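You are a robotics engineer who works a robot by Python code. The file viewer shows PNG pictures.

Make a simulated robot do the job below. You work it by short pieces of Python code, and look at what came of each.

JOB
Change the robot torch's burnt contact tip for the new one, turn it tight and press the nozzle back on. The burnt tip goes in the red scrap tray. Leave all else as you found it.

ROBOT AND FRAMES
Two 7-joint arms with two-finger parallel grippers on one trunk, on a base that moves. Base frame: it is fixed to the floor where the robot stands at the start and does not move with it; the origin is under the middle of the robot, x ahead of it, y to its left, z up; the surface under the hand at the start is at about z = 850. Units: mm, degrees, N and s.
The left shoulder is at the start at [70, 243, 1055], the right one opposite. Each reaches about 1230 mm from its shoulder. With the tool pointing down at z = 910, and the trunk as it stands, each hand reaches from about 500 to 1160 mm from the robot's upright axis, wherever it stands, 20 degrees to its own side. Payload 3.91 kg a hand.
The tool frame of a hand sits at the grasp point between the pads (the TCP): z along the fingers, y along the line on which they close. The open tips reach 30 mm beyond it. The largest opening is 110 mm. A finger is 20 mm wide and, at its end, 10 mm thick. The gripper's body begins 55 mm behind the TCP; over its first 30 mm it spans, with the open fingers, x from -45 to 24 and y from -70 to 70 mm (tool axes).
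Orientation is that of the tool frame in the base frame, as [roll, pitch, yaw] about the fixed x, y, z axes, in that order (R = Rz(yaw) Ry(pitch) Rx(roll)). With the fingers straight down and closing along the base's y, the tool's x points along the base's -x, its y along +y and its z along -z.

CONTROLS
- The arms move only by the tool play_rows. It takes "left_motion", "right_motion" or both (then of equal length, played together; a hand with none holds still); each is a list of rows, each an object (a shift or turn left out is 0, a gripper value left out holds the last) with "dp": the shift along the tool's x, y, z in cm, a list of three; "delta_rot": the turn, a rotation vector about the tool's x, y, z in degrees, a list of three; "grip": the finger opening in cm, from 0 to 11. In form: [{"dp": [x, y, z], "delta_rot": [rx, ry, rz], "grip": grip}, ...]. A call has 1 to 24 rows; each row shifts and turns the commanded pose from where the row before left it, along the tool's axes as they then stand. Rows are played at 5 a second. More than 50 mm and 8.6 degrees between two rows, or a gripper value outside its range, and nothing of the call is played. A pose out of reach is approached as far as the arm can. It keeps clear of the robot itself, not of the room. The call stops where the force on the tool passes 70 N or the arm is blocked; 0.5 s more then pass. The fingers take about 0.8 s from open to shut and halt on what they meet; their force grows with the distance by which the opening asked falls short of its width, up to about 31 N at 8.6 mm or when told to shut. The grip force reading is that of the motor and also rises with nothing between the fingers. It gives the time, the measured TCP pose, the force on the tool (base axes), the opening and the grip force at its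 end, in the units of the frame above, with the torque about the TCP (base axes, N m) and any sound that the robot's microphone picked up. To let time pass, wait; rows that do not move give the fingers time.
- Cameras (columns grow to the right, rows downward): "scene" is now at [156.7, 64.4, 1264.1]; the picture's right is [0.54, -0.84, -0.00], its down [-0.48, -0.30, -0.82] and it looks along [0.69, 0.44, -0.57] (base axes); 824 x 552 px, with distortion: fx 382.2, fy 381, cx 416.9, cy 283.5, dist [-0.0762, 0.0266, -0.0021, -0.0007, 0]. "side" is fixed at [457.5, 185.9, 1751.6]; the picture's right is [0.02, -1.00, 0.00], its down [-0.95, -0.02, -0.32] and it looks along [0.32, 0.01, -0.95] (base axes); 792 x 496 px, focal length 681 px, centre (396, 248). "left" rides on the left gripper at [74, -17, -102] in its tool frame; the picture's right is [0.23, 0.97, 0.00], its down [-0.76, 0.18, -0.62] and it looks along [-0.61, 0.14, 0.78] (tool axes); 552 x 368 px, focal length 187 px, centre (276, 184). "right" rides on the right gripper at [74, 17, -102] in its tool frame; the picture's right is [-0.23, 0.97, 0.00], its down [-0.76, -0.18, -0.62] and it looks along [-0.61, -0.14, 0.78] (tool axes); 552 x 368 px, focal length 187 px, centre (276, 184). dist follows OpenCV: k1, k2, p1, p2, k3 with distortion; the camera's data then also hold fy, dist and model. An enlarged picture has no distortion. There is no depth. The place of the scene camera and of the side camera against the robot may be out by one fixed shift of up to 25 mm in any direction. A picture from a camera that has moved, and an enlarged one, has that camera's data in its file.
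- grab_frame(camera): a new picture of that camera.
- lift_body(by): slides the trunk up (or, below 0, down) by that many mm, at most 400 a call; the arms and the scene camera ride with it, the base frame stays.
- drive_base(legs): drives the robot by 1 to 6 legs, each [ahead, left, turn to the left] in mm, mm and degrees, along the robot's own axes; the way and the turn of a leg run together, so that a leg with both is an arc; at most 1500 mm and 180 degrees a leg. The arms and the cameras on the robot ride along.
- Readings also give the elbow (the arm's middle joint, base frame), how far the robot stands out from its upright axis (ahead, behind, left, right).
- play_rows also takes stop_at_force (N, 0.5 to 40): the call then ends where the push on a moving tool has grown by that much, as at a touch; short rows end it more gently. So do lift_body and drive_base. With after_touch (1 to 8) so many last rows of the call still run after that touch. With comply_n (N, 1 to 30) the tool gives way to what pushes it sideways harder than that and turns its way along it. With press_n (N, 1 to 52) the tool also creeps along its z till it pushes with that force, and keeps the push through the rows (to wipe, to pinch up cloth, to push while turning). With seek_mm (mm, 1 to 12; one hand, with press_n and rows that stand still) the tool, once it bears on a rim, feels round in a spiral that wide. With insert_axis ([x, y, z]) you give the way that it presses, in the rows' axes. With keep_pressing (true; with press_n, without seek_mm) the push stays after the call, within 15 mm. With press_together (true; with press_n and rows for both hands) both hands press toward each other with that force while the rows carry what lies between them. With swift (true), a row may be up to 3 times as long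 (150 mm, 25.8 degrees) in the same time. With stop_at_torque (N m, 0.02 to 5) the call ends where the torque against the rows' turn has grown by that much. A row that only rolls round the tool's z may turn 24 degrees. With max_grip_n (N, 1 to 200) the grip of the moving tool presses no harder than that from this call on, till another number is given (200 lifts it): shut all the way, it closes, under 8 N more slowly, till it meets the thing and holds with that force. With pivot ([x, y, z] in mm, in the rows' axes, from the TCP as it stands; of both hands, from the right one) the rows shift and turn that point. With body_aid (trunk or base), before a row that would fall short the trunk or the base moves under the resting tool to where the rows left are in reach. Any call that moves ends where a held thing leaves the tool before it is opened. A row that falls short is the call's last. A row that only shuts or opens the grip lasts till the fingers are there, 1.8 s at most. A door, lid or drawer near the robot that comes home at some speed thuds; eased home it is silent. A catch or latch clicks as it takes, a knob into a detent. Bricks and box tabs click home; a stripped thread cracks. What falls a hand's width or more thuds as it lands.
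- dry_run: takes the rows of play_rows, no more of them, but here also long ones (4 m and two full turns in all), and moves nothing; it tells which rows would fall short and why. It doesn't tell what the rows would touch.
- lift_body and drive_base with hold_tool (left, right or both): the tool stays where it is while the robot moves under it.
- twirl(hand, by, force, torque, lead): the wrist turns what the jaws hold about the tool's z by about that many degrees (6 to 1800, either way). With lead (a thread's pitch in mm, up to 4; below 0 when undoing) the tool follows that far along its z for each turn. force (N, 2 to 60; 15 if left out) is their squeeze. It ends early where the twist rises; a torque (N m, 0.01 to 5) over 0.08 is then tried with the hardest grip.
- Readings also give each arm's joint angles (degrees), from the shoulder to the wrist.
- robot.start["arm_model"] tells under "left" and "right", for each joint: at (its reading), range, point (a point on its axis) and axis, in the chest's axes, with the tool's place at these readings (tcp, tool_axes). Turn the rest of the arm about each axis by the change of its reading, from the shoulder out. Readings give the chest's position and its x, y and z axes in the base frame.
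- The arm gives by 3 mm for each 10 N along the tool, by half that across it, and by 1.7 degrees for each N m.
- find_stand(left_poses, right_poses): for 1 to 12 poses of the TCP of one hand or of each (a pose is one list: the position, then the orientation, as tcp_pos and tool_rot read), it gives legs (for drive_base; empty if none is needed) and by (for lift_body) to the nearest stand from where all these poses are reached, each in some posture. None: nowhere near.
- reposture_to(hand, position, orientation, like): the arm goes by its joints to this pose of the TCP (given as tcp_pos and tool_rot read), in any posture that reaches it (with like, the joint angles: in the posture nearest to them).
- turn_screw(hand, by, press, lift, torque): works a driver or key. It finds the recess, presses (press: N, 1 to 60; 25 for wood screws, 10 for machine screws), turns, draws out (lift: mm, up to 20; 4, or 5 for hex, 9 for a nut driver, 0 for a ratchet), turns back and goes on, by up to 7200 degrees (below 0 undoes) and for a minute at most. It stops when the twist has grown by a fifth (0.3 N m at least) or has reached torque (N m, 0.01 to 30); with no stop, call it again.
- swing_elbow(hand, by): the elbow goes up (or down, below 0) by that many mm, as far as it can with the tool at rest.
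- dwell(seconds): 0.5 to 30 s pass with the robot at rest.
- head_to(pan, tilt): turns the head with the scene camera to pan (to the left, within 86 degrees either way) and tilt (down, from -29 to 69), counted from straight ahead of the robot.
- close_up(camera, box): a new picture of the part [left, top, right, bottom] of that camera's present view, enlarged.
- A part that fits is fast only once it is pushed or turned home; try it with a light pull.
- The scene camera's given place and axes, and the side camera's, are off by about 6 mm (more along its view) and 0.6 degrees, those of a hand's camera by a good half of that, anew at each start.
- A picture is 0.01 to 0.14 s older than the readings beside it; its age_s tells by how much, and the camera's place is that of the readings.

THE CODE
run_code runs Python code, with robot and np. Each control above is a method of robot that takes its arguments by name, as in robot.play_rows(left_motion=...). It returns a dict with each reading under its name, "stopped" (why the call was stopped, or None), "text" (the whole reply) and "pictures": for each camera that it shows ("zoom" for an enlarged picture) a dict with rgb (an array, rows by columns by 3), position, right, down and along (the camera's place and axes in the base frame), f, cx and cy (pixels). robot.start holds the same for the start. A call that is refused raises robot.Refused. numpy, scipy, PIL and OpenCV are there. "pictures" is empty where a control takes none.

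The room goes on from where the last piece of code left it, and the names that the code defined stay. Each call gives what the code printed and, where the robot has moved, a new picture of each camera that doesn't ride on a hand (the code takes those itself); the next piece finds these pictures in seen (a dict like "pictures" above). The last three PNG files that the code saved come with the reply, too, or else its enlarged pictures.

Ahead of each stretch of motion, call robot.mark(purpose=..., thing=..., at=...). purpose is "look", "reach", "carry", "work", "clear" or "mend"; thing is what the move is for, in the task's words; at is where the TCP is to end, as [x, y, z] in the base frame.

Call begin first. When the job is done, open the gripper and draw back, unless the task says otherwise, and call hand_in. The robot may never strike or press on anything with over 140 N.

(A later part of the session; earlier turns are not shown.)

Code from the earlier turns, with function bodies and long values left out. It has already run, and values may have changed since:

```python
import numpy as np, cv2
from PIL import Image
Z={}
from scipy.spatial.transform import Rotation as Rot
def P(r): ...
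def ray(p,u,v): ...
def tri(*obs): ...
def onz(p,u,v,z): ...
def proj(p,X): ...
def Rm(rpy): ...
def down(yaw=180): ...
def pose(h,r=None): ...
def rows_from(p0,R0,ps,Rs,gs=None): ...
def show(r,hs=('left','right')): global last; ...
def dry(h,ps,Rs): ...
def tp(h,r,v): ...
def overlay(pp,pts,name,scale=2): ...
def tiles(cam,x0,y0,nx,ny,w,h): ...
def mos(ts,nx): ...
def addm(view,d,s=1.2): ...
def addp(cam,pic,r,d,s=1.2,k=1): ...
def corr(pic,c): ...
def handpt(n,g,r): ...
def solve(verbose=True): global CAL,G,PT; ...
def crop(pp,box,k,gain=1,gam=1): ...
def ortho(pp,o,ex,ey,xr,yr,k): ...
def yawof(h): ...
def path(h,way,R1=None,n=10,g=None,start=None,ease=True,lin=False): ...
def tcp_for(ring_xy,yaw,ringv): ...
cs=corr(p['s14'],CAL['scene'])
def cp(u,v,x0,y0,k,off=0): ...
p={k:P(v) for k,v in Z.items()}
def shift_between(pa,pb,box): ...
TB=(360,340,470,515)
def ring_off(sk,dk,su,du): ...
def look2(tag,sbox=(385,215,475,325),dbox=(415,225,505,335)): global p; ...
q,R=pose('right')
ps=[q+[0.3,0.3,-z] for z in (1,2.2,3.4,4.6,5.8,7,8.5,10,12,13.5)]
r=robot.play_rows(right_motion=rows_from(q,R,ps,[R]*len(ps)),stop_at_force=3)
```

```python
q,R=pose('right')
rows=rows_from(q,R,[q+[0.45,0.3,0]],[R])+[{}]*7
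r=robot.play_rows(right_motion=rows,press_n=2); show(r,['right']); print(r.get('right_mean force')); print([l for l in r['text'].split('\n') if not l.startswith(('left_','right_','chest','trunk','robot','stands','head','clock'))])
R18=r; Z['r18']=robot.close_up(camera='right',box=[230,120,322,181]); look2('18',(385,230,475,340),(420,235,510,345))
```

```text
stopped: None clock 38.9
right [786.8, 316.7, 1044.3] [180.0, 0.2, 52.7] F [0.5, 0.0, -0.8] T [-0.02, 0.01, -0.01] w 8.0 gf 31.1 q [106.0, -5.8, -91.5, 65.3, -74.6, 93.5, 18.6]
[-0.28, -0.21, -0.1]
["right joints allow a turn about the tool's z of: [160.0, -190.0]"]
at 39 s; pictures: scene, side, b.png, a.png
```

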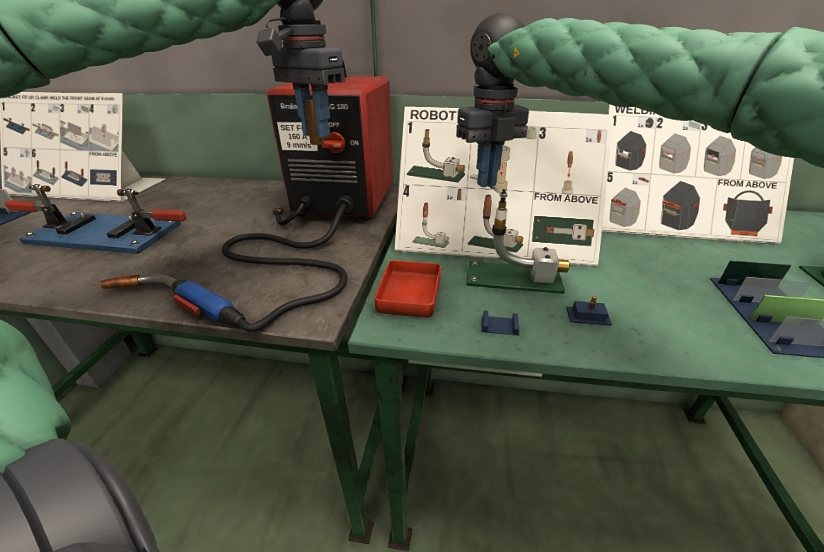

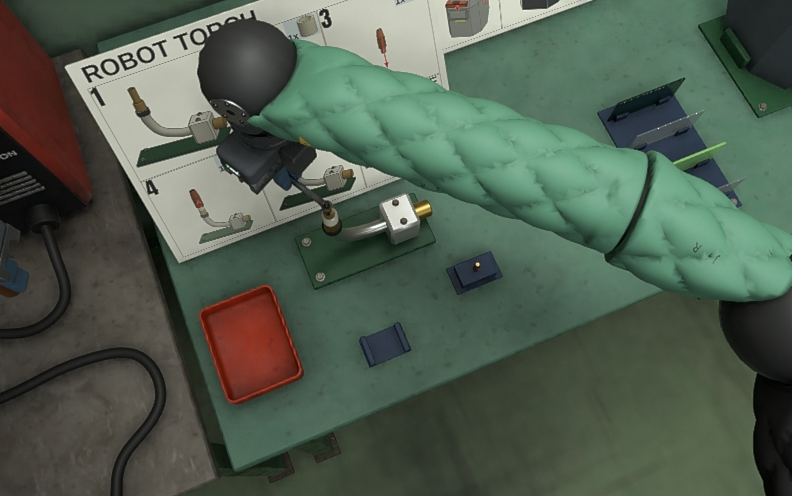

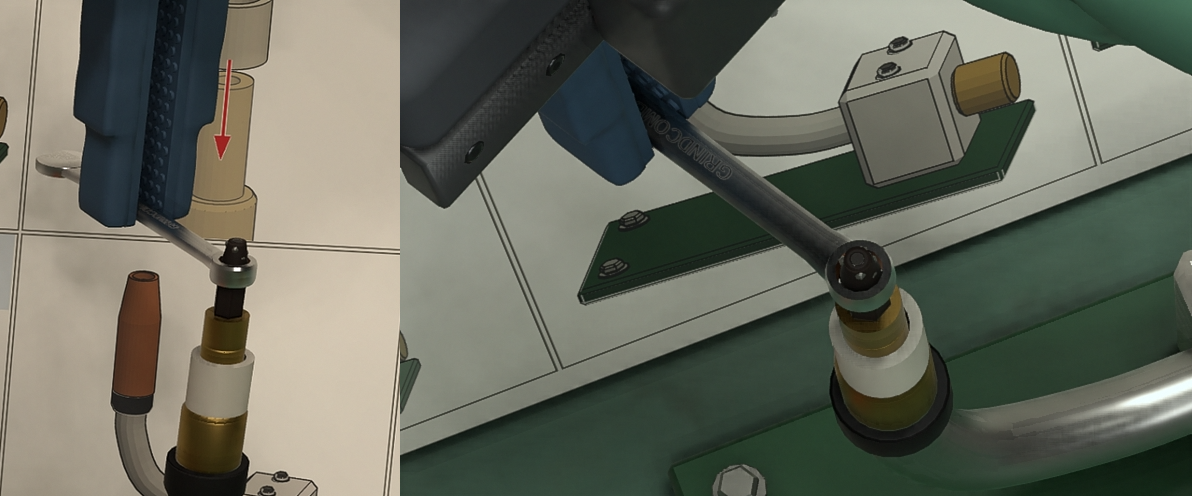

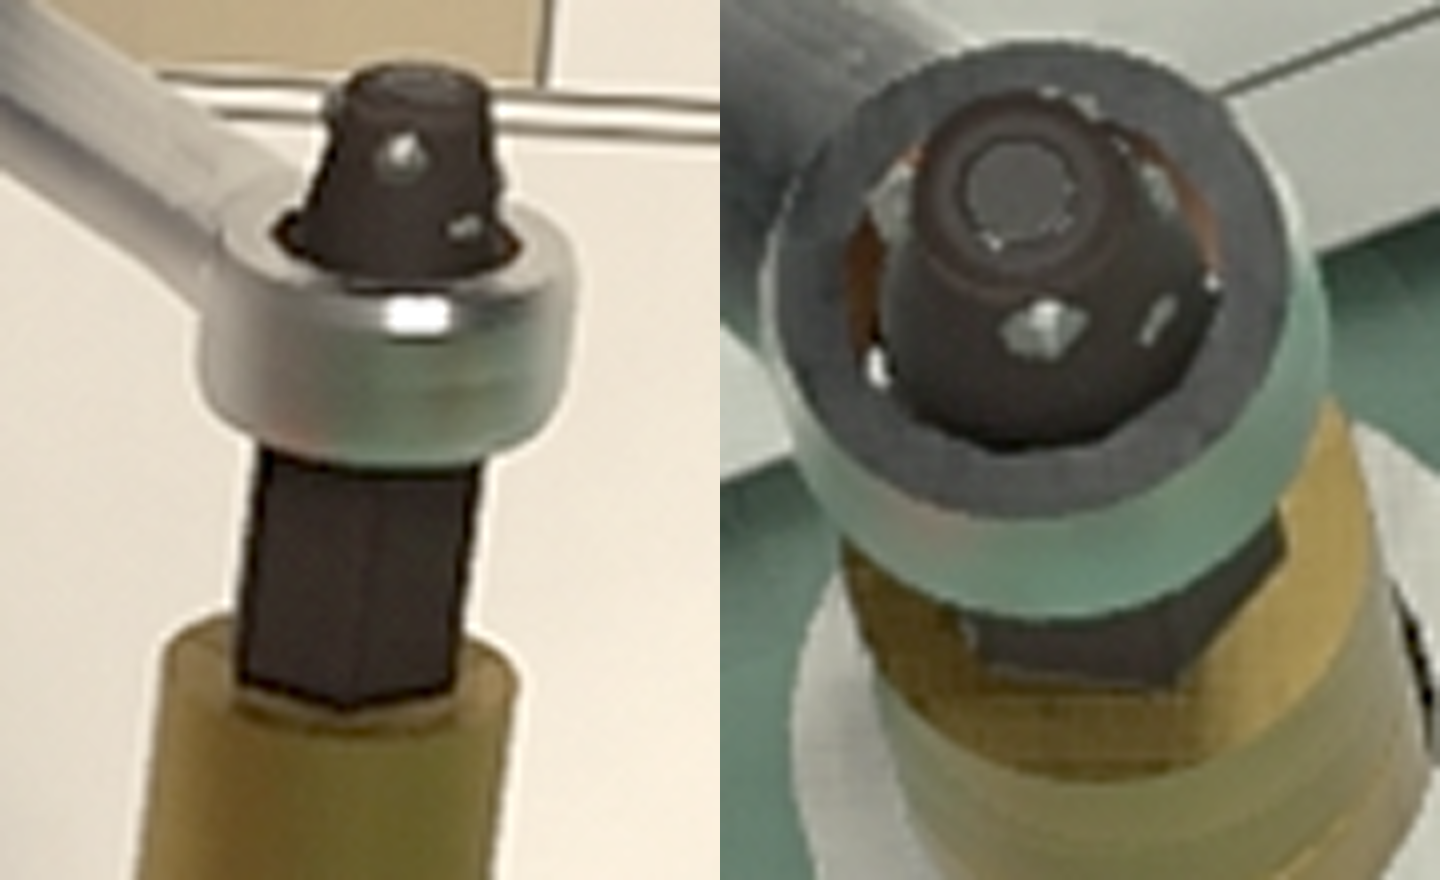

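```python
rows=[{'dp':[0,0,z]} for z in (0.12,0.15,0.15,0.15,0.13,0.1)]+[{},{}]
r=robot.play_rows(right_motion=rows,stop_at_force=3.5); show(r,['right']); print(r.get('right_mean force'))
R19=r; look2('19',(385,230,475,340),(420,245,510,355))
```

```text
stopped: stopped in row 5 (right hand): the force on the tool changed by as much as was asked; the commanded pose now lies on the row's line, as far along as the tool got clock 40.5
right [786.5, 316.6, 1038.0] [180.0, 0.2, 52.7] F [-0.4, 0.7, 0.2] T [0.0, -0.03, 0.0] w 8.0 gf 30.3 q [105.7, -5.8, -91.7, 65.5, -74.8, 93.2, 18.7]
None
at 40 s; pictures: scene, side, b.png, a.png
```

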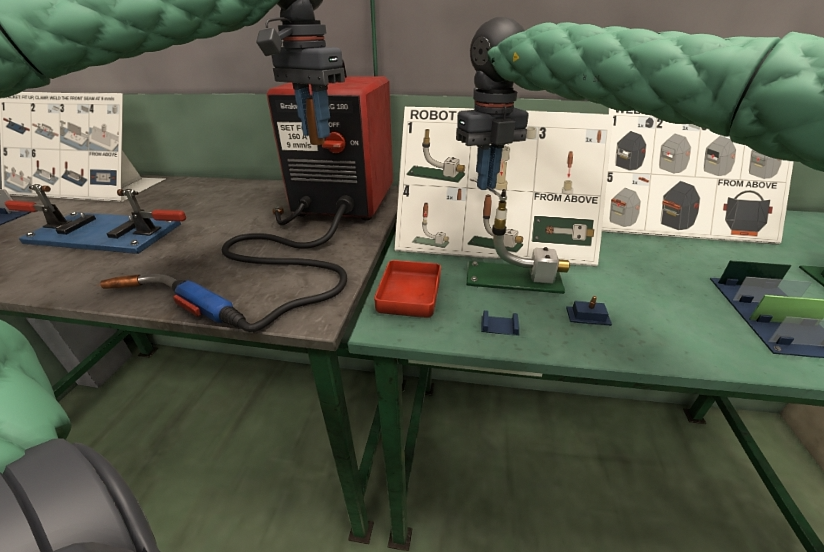

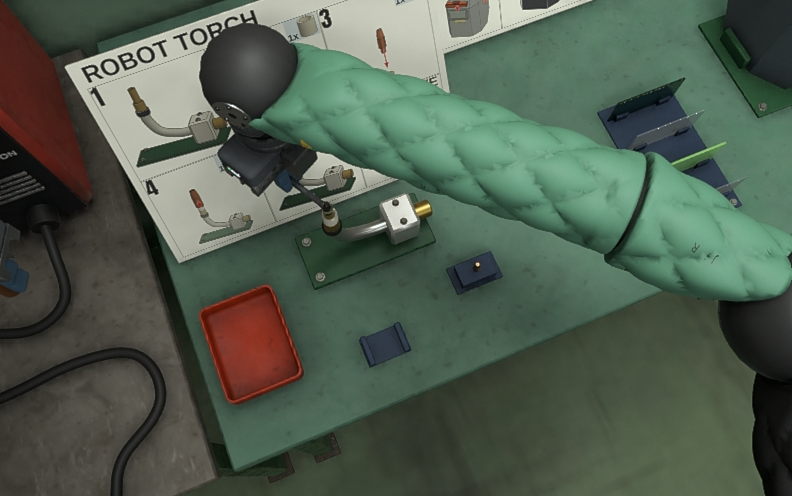

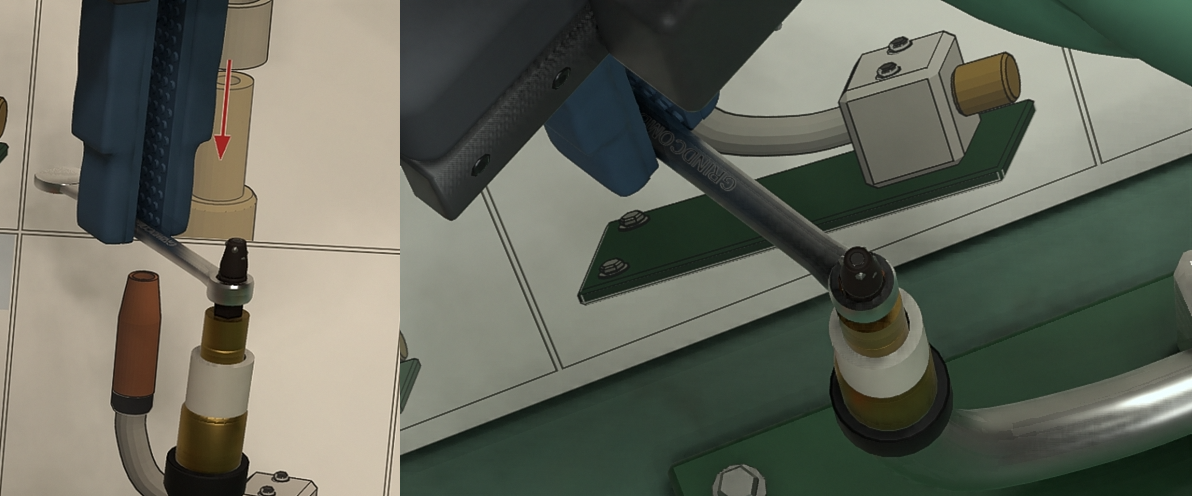

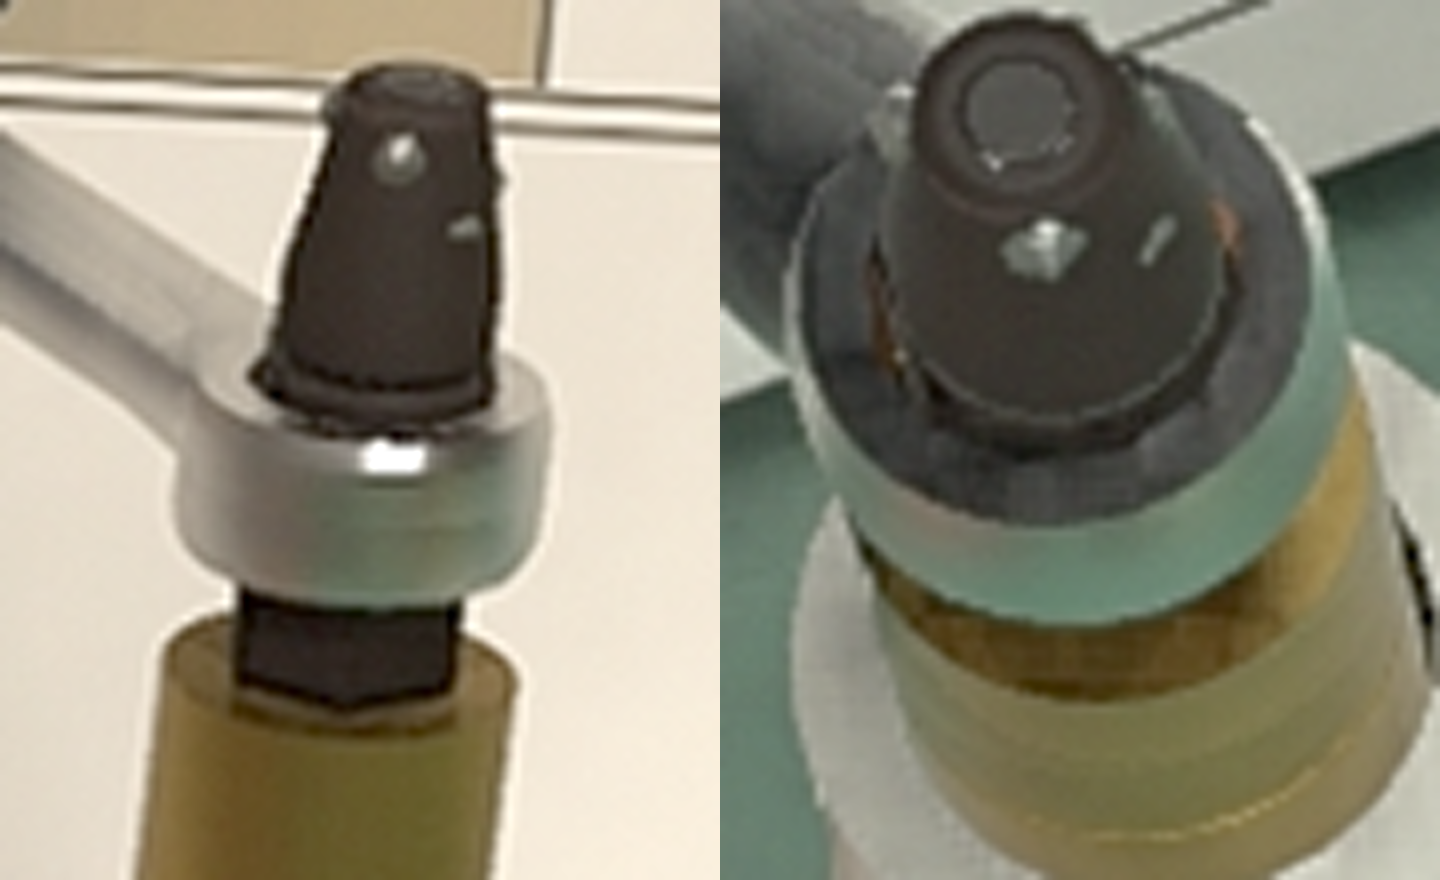

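```python
PIV=[-58.6,1.7,27]
def axis_torque(r):
    q,R=pose('right',r); F=np.array(r['right_contact_force']);T=np.array(r['right_torque'])
    arm=-R.apply(PIV)/1000
    return T[2]+np.cross(arm,F)[2], R.inv().apply(F)
def heard(r): return [l for l in r['text'].split('\n') if 'hear' in l]
robot.mark(purpose='work',thing='burnt contact tip',at=[*tcp_for([752.6,269],98,np.array(PIV)),1038])
peak=0
for i in range(7):
    r=robot.play_rows(right_motion=[{'delta_rot':[0,0,-1.25]}]*2,pivot=PIV); last=r
    T,F=axis_torque(r)
    print(i,round(yawof('right'),1),'T',round(T,2),'F',F.round(1),r['right_torque'],'w',r['right_width'],r['stopped'],heard(r),r['clock'])
    if r['stopped'] or abs(T)>2.2 or r['right_width']>9.5: break
    if peak>0.35 and abs(T)<0.8*peak: break
    peak=max(peak,abs(T))
R20=r; show(r,['right']); Z['r20']=robot.close_up(camera='right',box=[230,120,322,181]); look2('20',(385,230,475,340),(420,245,510,355))
```

```text
0 55.3 T -0.02 F [-1.2  0.4 -0.2] [-0.06, 0.01, 0.0] w 8.0 None [] 41.3
1 58.1 T -0.02 F [-0.5 -0.6  2.7] [0.06, -0.01, -0.05] w 8.0 None [] 41.9
2 59.9 T -0.13 F [-1.5 -0.   1.5] [0.08, -0.03, -0.14] w 8.0 None [] 42.6
3 62.6 T -0.36 F [ 0.9  2.9 -1.2] [0.09, -0.18, -0.19] w 8.0 None [] 43.3
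4 65.0 T -0.37 F [-0.7  2.8  0.1] [0.05, -0.17, -0.21] w 8.0 None [] 44.0
5 67.2 T -0.35 F [ 0.6  2.7 -2.1] [0.03, -0.13, -0.19] w 8.0 None [] 44.6
6 70.1 T -0.35 F [ 2.9  2.7 -2.8] [0.05, -0.15, -0.19] w 8.0 None [] 45.5
stopped: None clock 45.5
right [772.8, 325.1, 1039.2] [-179.8, 0.1, 70.1] F [3.5, 1.8, 2.8] T [0.05, -0.15, -0.19] w 8.0 gf 30.8 q [105.2, -5.9, -90.3, 67.0, -75.6, 93.7, 3.4]
at 45 s; pictures: scene, side, b.png, a.png
```

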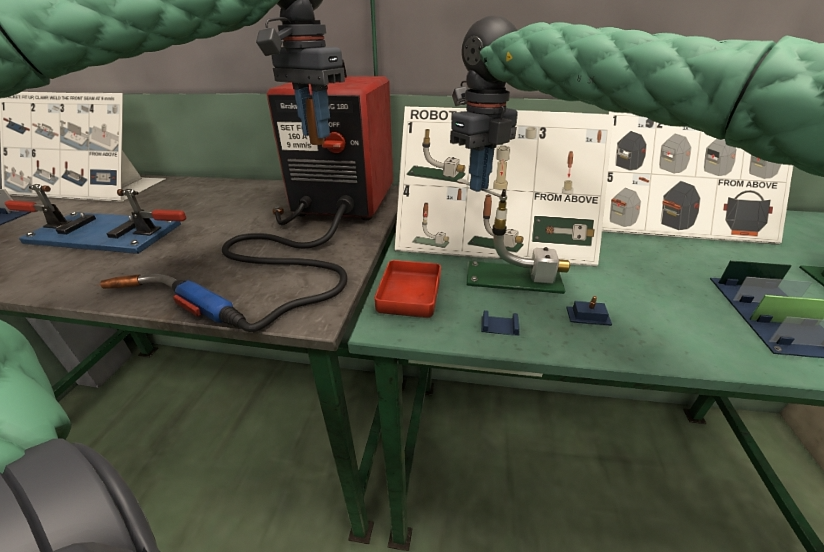

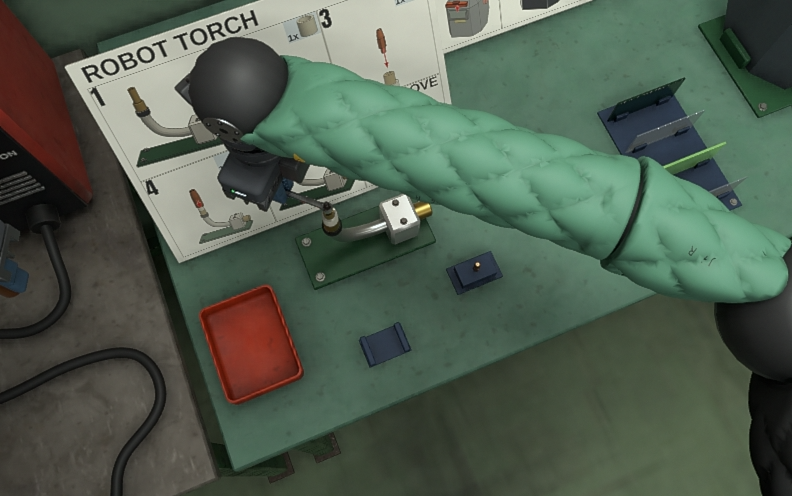

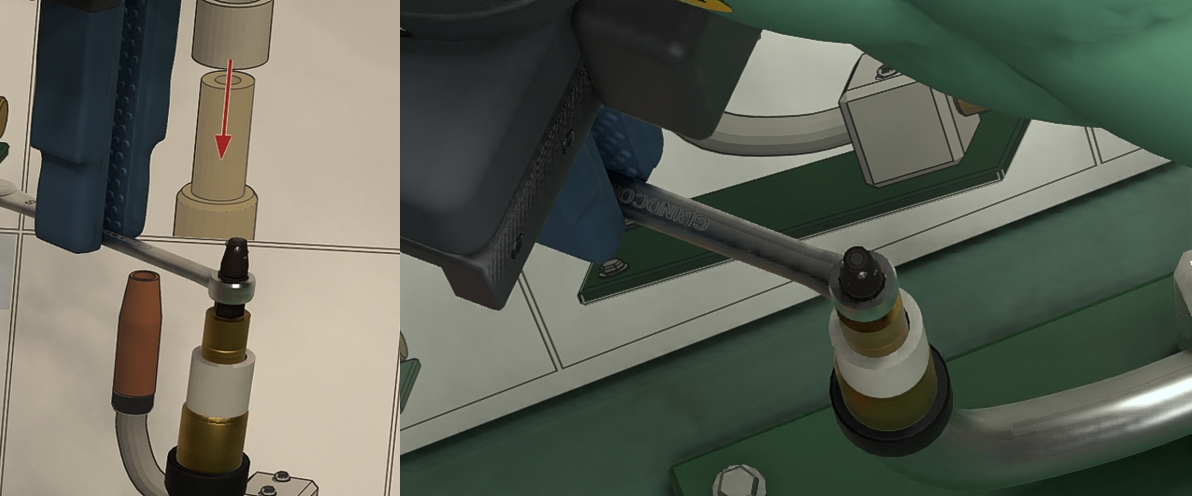

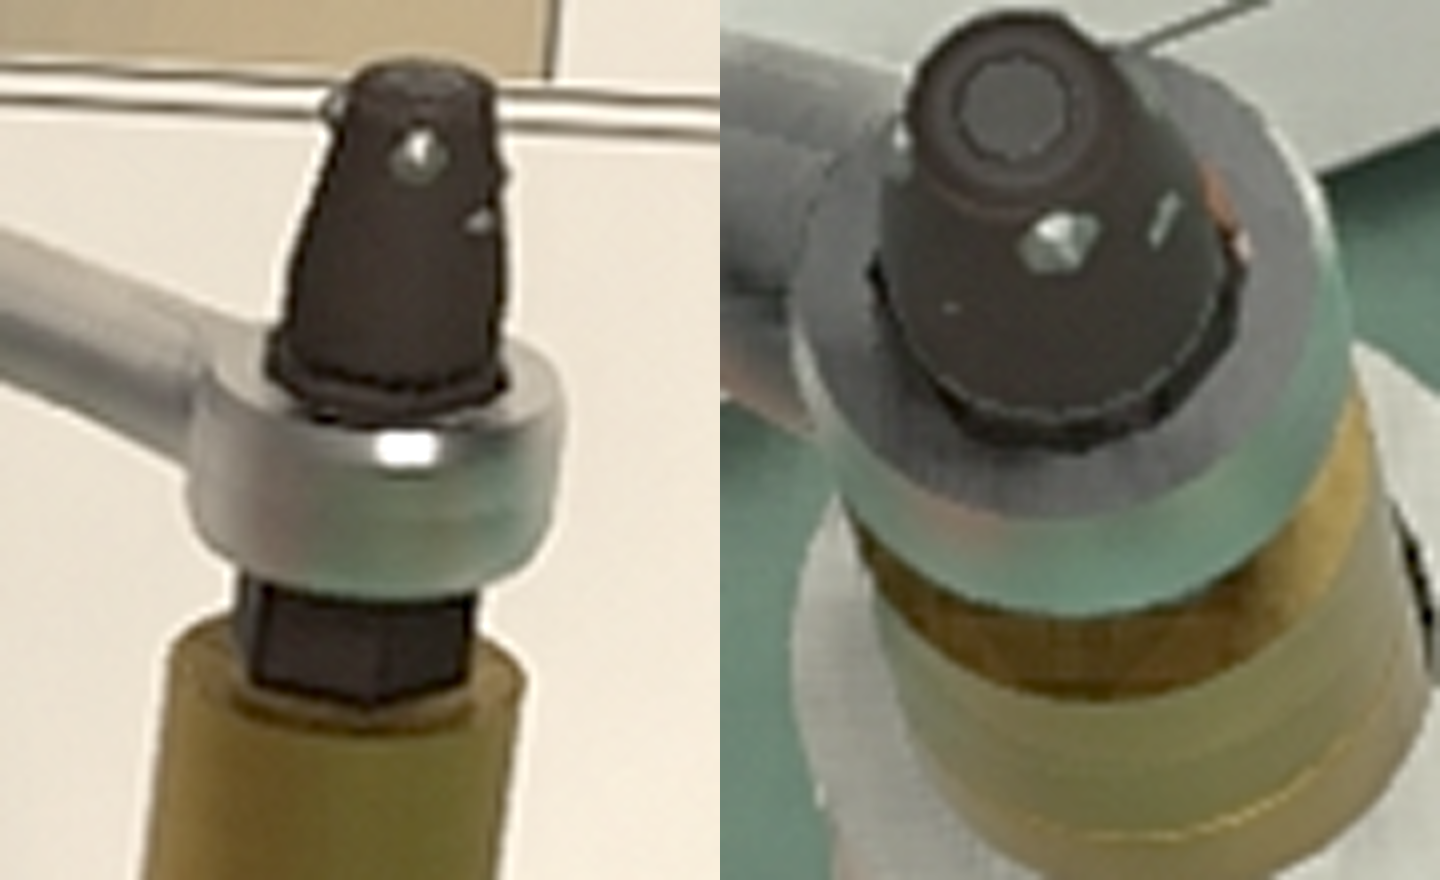

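```python
for i in range(4):
    rows=[{'delta_rot':[0,0,-3.75]} for _ in range(4)]
    if i==0: rows[0]['dp']=[0.03,0,-0.05]
    r=robot.play_rows(right_motion=rows,pivot=PIV,stop_at_force=15); last=r
    T,F=axis_torque(r)
    print(i,round(yawof('right'),1),'T',round(T,2),'F',F.round(1),r['right_torque'],'w',r['right_width'],r['stopped'],heard(r),r['clock'])
    if r['stopped'] or abs(T)<0.06 or np.abs(F).max()>7: break
R21=r; show(r,['right']); Z['r21']=robot.close_up(camera='right',box=[230,120,322,181]); look2('21',(385,230,475,340),(420,245,510,355))
```

```text
0 85.7 T -0.09 F [ 5.4  2.  -2. ] [0.13, -0.09, 0.04] w 8.0 None [] 46.7
1 100.9 T -0.04 F [ 4.   2.7 -2. ] [0.03, -0.05, 0.12] w 8.0 None [] 47.9
stopped: None clock 47.9
right [741.0, 327.7, 1039.5] [179.9, -0.2, 100.9] F [1.9, 4.4, 2.0] T [0.03, -0.05, 0.12] w 8.0 gf 31.5 q [104.2, -4.9, -88.0, 72.0, -77.2, 94.4, -23.0]
at 48 s; pictures: scene, side, b.png, a.png
```

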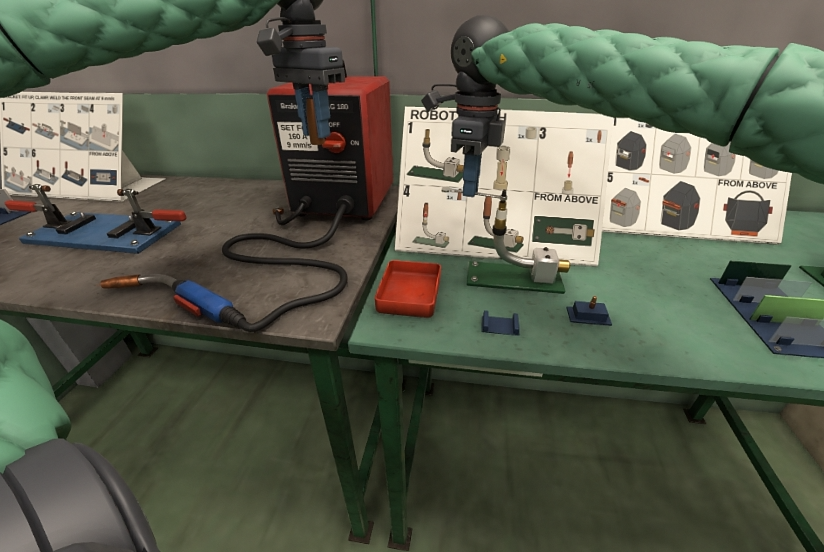

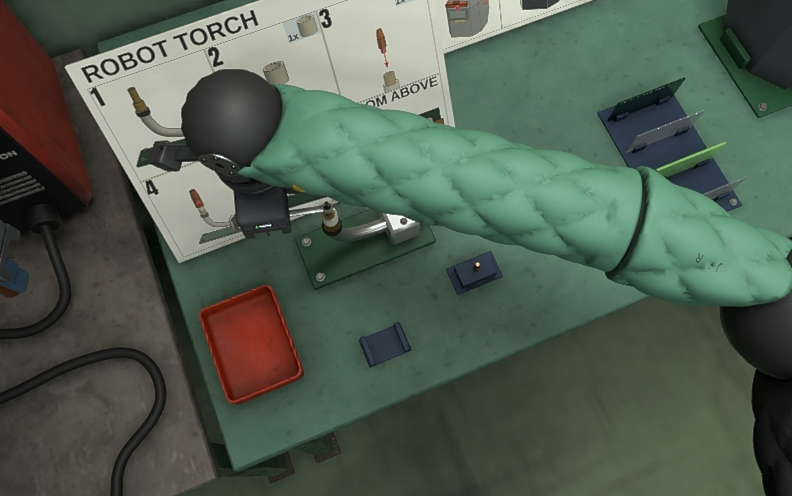

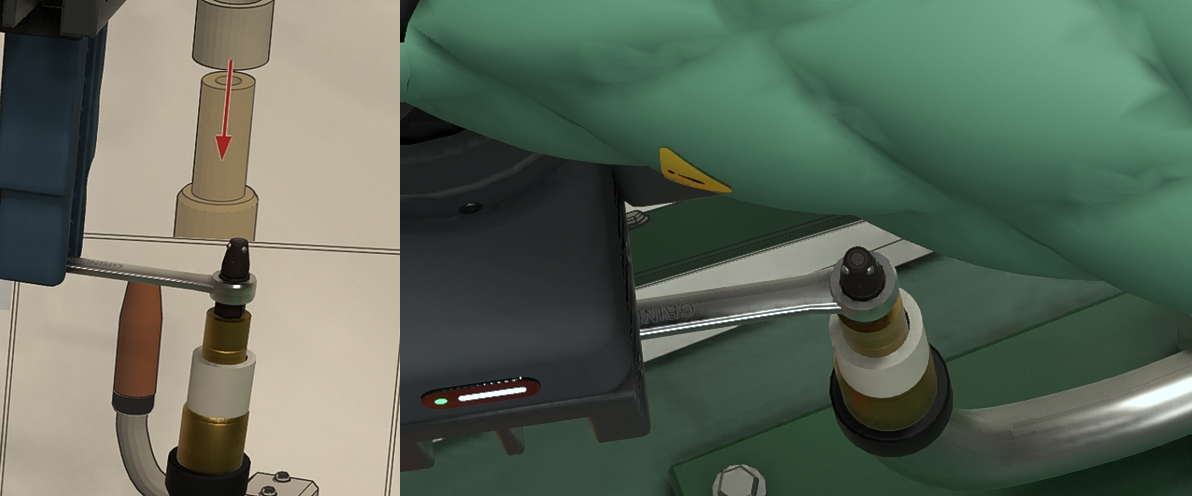

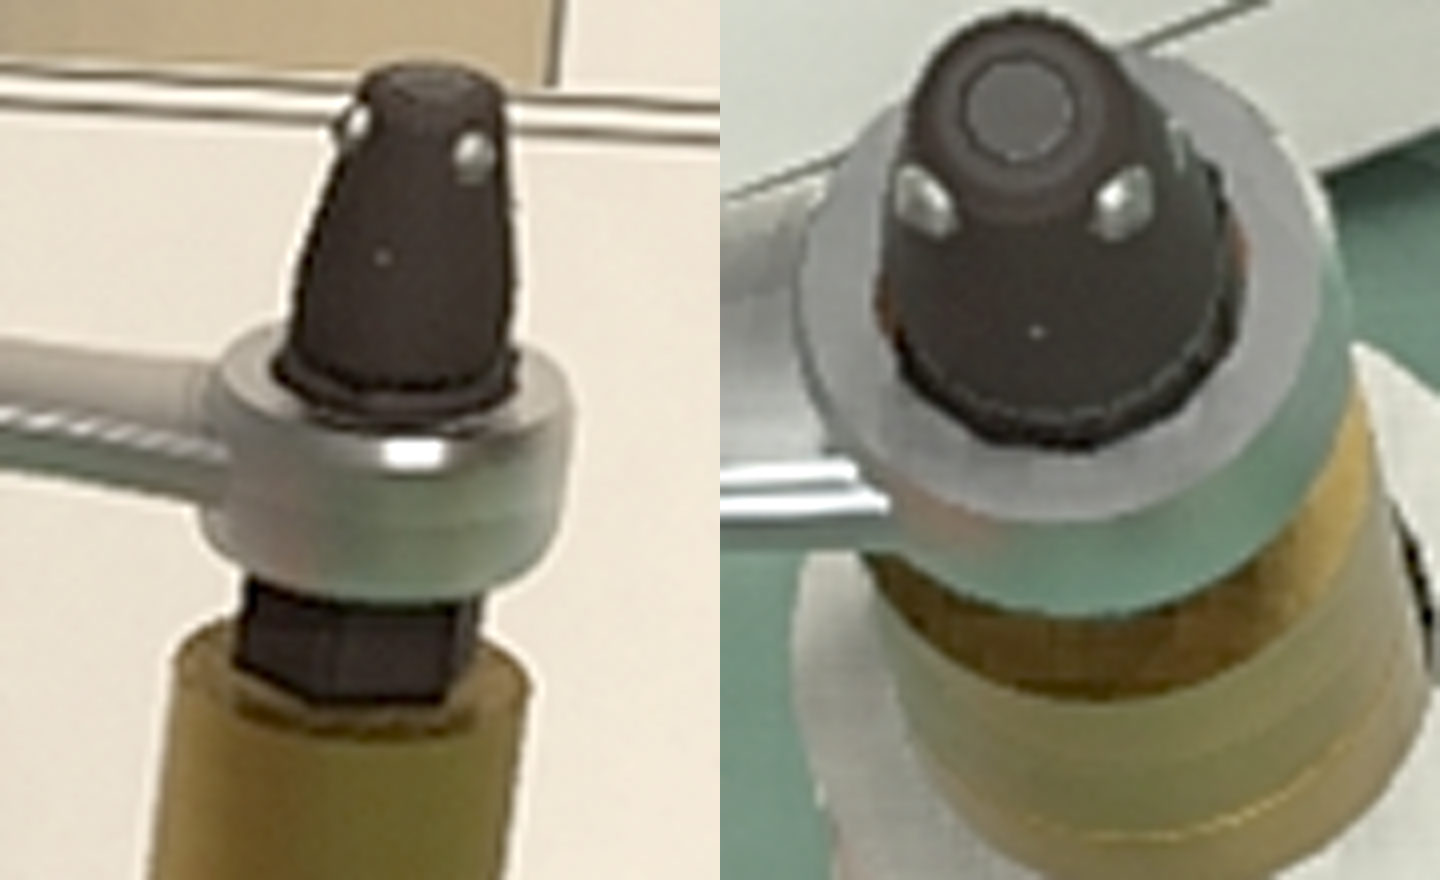

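```python
robot.mark(purpose='clear',thing='8 mm spanner',at=[741,328,1064])
rows=[{'dp':[0.06,0.04,0],'delta_rot':[0,0,2]}]+[{'dp':[0,0,-z]} for z in (0.2,0.3,0.4,0.5,0.5,0.5)]
r=robot.play_rows(right_motion=rows,pivot=PIV,stop_at_force=6); show(r,['right']); print(heard(r))
R22=r; Z['r22']=robot.close_up(camera='right',box=[230,120,322,181]); look2('22',(385,200,475,340),(420,205,510,345))
```

```text
stopped: None clock 49.7
right [743.7, 326.0, 1063.7] [-179.9, 0.0, 98.4] F [-0.7, -0.2, 0.5] T [0.0, -0.02, 0.0] w 8.0 gf 31.1 q [105.6, -5.4, -87.2, 70.3, -76.1, 95.9, -21.6]
[]
at 50 s; pictures: scene, side, b.png, a.png
```

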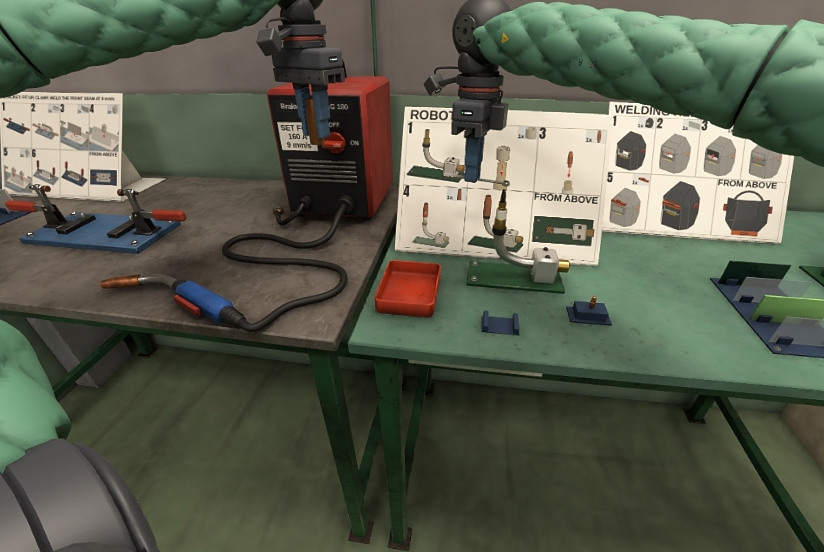

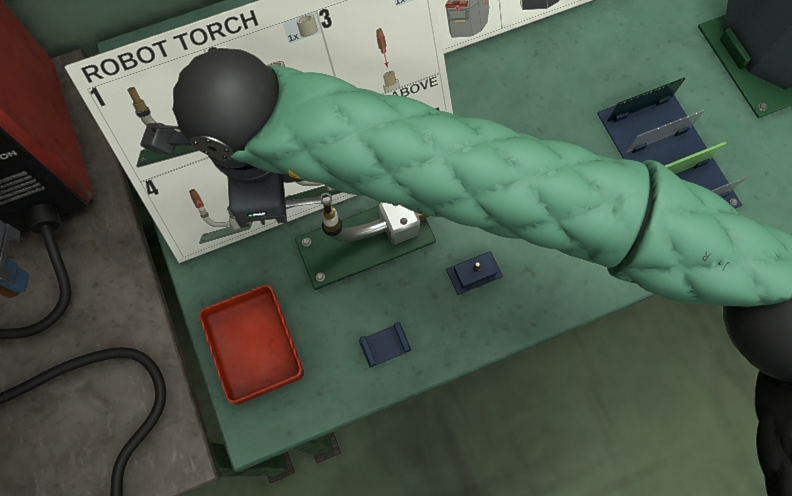

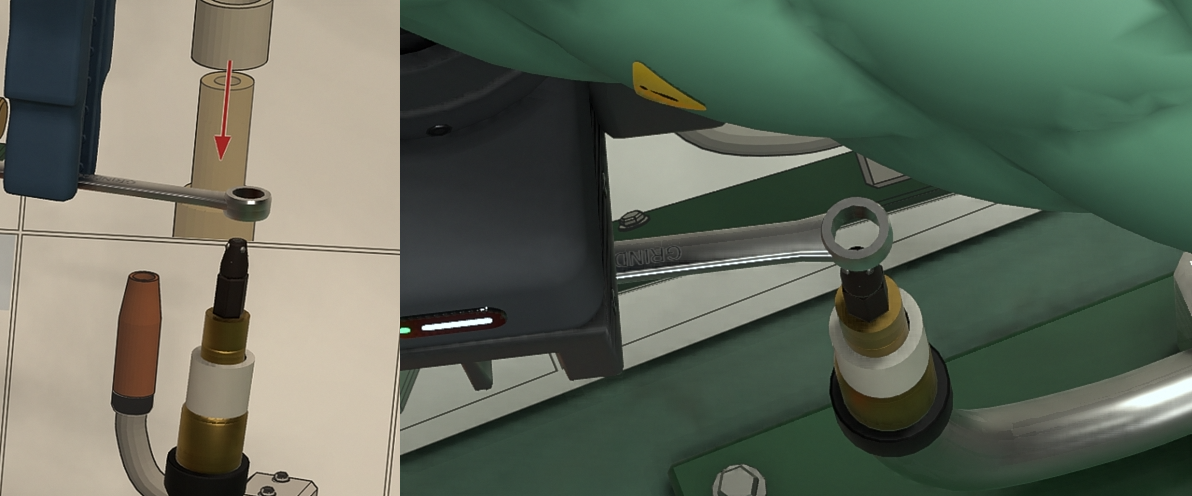

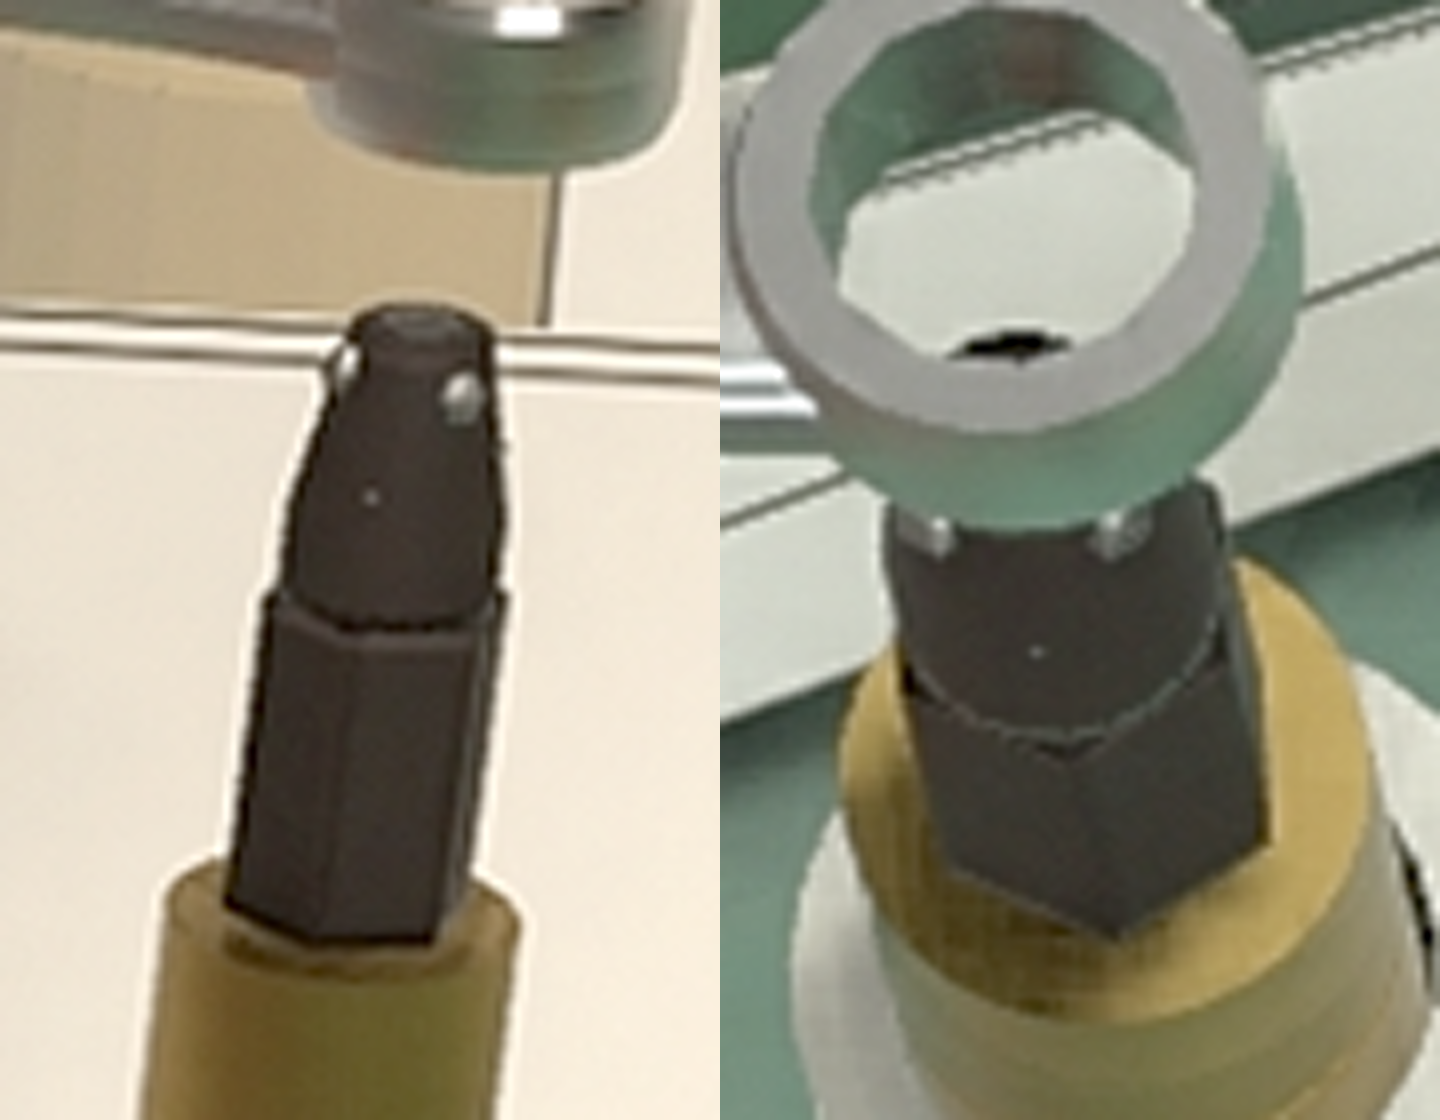

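```python
cd=corr(p['sd22'],CAL['side'])
cs_=[onz(cd,*cp(u,v,420,205,8,720),1003.9) for u,v in[(953,862),(1119,939),(1270,838)]]
ctr=cs_[0]+cs_[2]-cs_[1];print(ctr,[np.degrees(np.arctan2(*(c-ctr)[[1,0]])).round(1) for c in cs_])
REST=np.array([623.3,201.5])
robot.mark(purpose='carry',thing='8 mm spanner',at=[*REST,894.5])
rows=path('right',[[692,282,1066],[642,222,1005],[*REST,935],[*REST,903]],down(113),n=11)
r=robot.play_rows(right_motion=rows); show(r,['right'])
R23=r
Z['s23']=robot.close_up(camera='scene',box=[430,270,568,362])
Z['r23']=robot.close_up(camera='right',box=[184,90,368,213])
```

```text
[ 752.8  269.1 1003.9] [np.float64(126.9), np.float64(-173.8), np.float64(-114.9)]
stopped: None clock 52.3
right [621.5, 202.9, 903.2] [-179.9, 0.1, 113.2] F [0.5, 0.8, -0.1] T [0.03, -0.03, 0.03] w 8.0 gf 30.5 q [97.2, 10.2, -92.3, 103.9, -83.7, 87.2, -19.8]
at 52 s; pictures: scene, side, 150_zoom.png, 151_zoom.png
```

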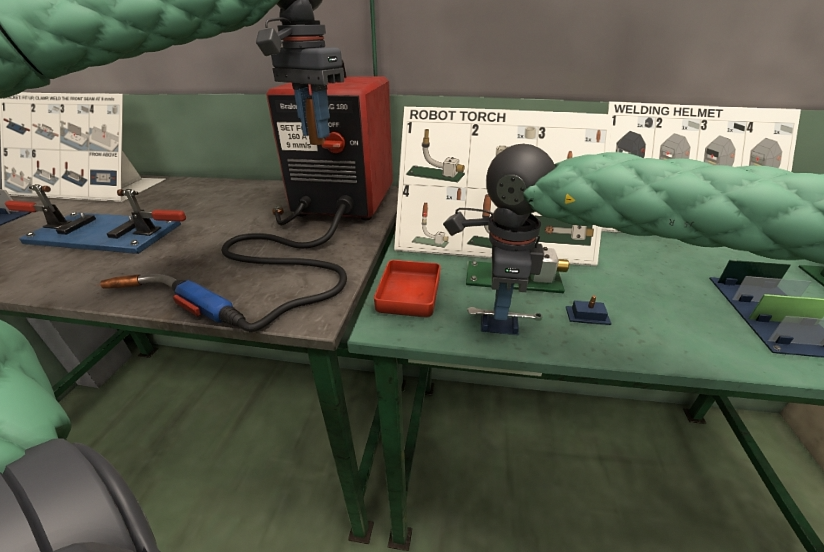

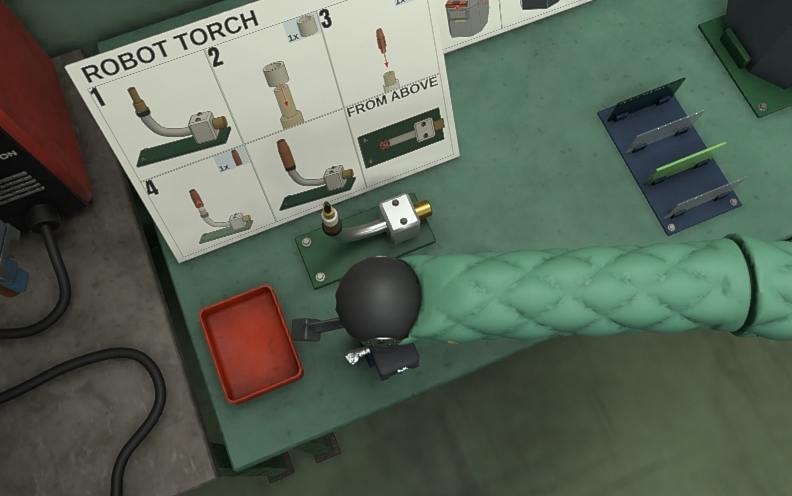

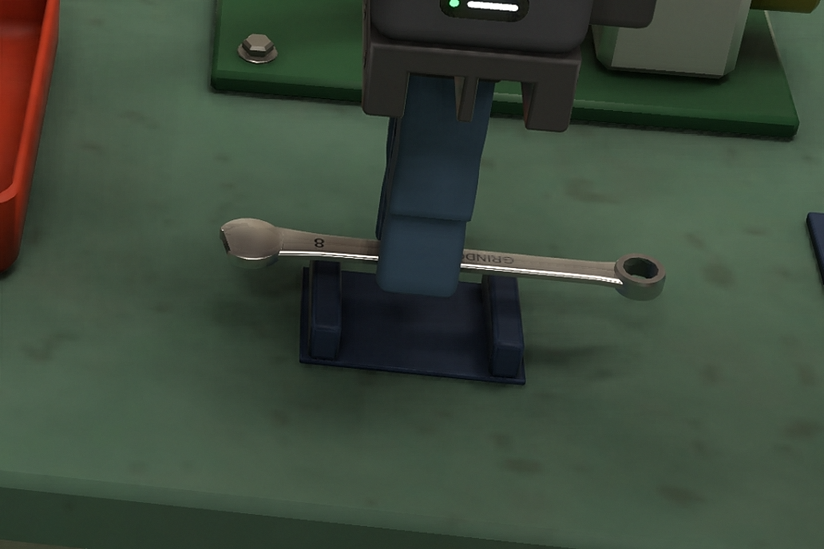

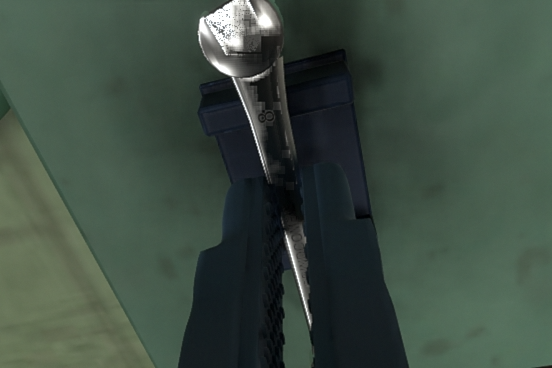

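```python
q,R=pose('right')
ps=[q+[1.2,-0.8,-z] for z in (3,5.5,7,8.2,9.4,10.6,11.8,13)]
r=robot.play_rows(right_motion=rows_from(q,R,ps,[R]*len(ps)),stop_at_force=2); show(r,['right'])
R24=r
if r['stopped']:
    robot.mark(purpose='clear',thing='8 mm spanner',at=[*REST,940])
    r=robot.play_rows(right_motion=[{'grip':2.0}]); show(r,['right']); print(heard(r))
R25=r
Z['s25']=robot.close_up(camera='scene',box=[430,270,568,362])
Z['r25']=robot.close_up(camera='right',box=[184,90,368,213])
```

```text
stopped: stopped in row 8 (right hand): the force on the tool changed by as much as was asked; the commanded pose now lies on the row's line, as far along as the tool got clock 54.3
right [624.3, 203.3, 894.5] [-179.9, 0.1, 113.2] F [0.7, 0.2, -1.1] T [0.01, -0.04, 0.04] w 8.0 gf 31.3 q [96.6, 10.2, -92.8, 103.6, -84.4, 86.8, -20.0]
stopped: None clock 54.9
right [624.8, 202.6, 893.0] [-179.8, 0.1, 113.2] F [0.5, -0.3, -0.6] T [0.03, 0.0, 0.02] w 19.6 gf 0.0 q [96.6, 10.3, -92.8, 103.6, -84.4, 86.8, -20.1]
[]
at 55 s; pictures: scene, side, 155_zoom.png, 156_zoom.png
```

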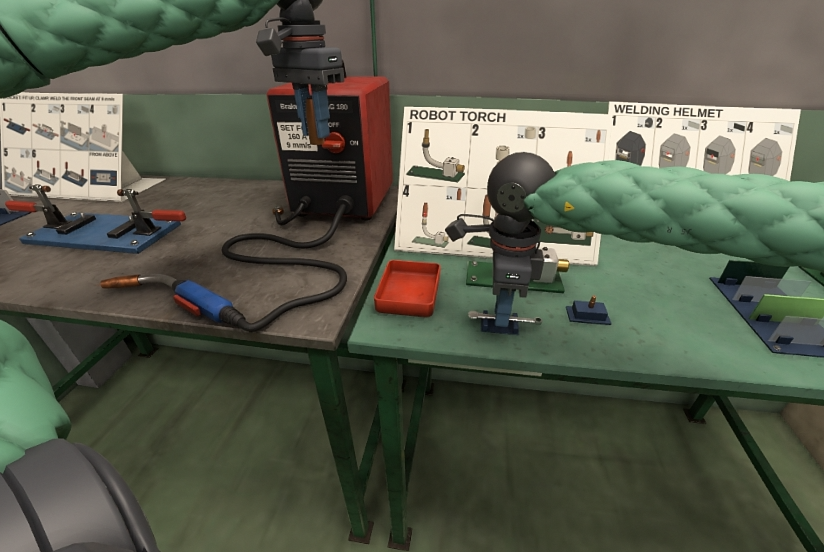

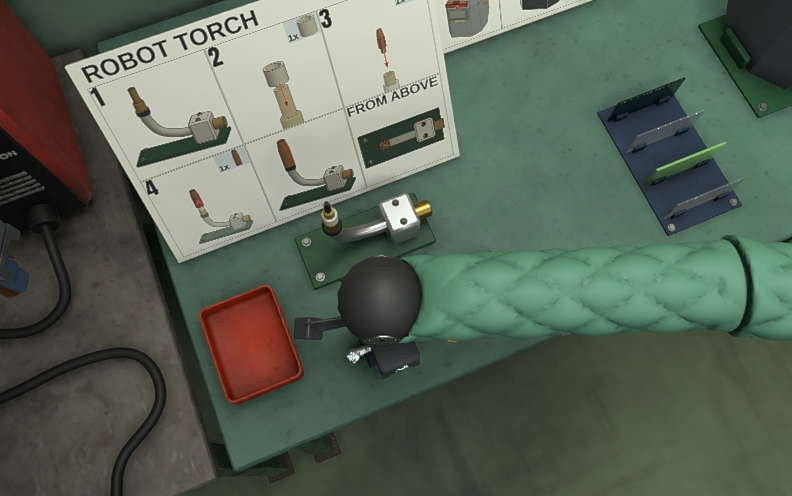

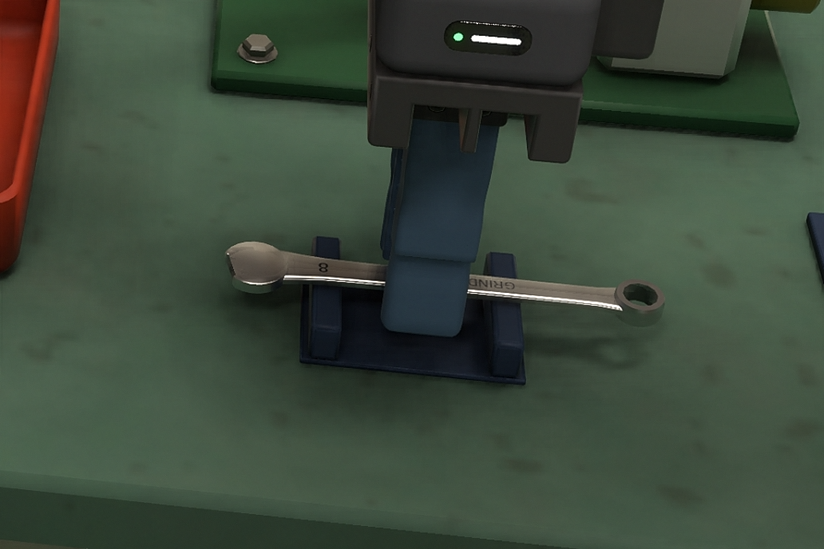

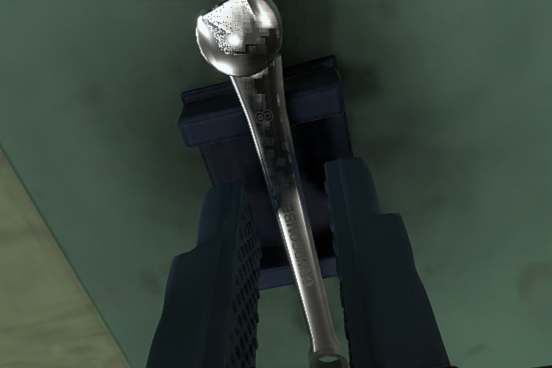

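```python
SP_rest=pose('right')
AX=np.array([752.7,269.2])
robot.mark(purpose='reach',thing='burnt contact tip',at=[*AX,1036])
q,R=pose('right')
rows=path('right',[[q[0]+1,q[1]+1,925],[650,218,1010],[712,250,1074],[750,268,1072],[*AX,1052]],down(126.5),n=12)
r=robot.play_rows(right_motion=rows); show(r,['right'])
R26=r
Z['r26']=robot.close_up(camera='right',box=[230,125,322,186])
p={k:P(v) for k,v in Z.items()}
def joints_fk(h,r):
    m=robot.start['arm_model'][h]; Rt=Rot.identity(); t=np.zeros(3)
    for a0,a,pt,ax in zip(m['at'],r[h+'_joint angles'],m['point'],m['axis']):
        ax=np.array(ax)/np.linalg.norm(ax);Rj=Rot.from_rotvec(np.radians(a-a0)*ax);pt=np.array(pt)
        t=t+Rt.apply(pt-Rj.apply(pt));Rt=Rt*Rj
    return np.array(r['chest position'])+np.array(r['chest axes']).T@(Rt.apply(m['tcp'])+t)
overlay(corr(p['r26'],CAL['right']),[[*AX,1026.6],[*AX,1003.8],tp('right',r,[0,0,r['right_tcp_pos'][2]-1026.6]),tp('right',r,[0,0,r['right_tcp_pos'][2]-1003.8])],'a.png',2)
```

```text
stopped: None clock 57.7
right [752.3, 267.9, 1052.6] [-179.8, -0.2, 126.2] F [0.6, 0.2, 0.4] T [-0.01, 0.02, 0.0] w 19.6 gf 0.1 q [103.0, 0.7, -85.4, 76.5, -78.5, 97.1, -49.2]
at 58 s; pictures: scene, side, a.png
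```

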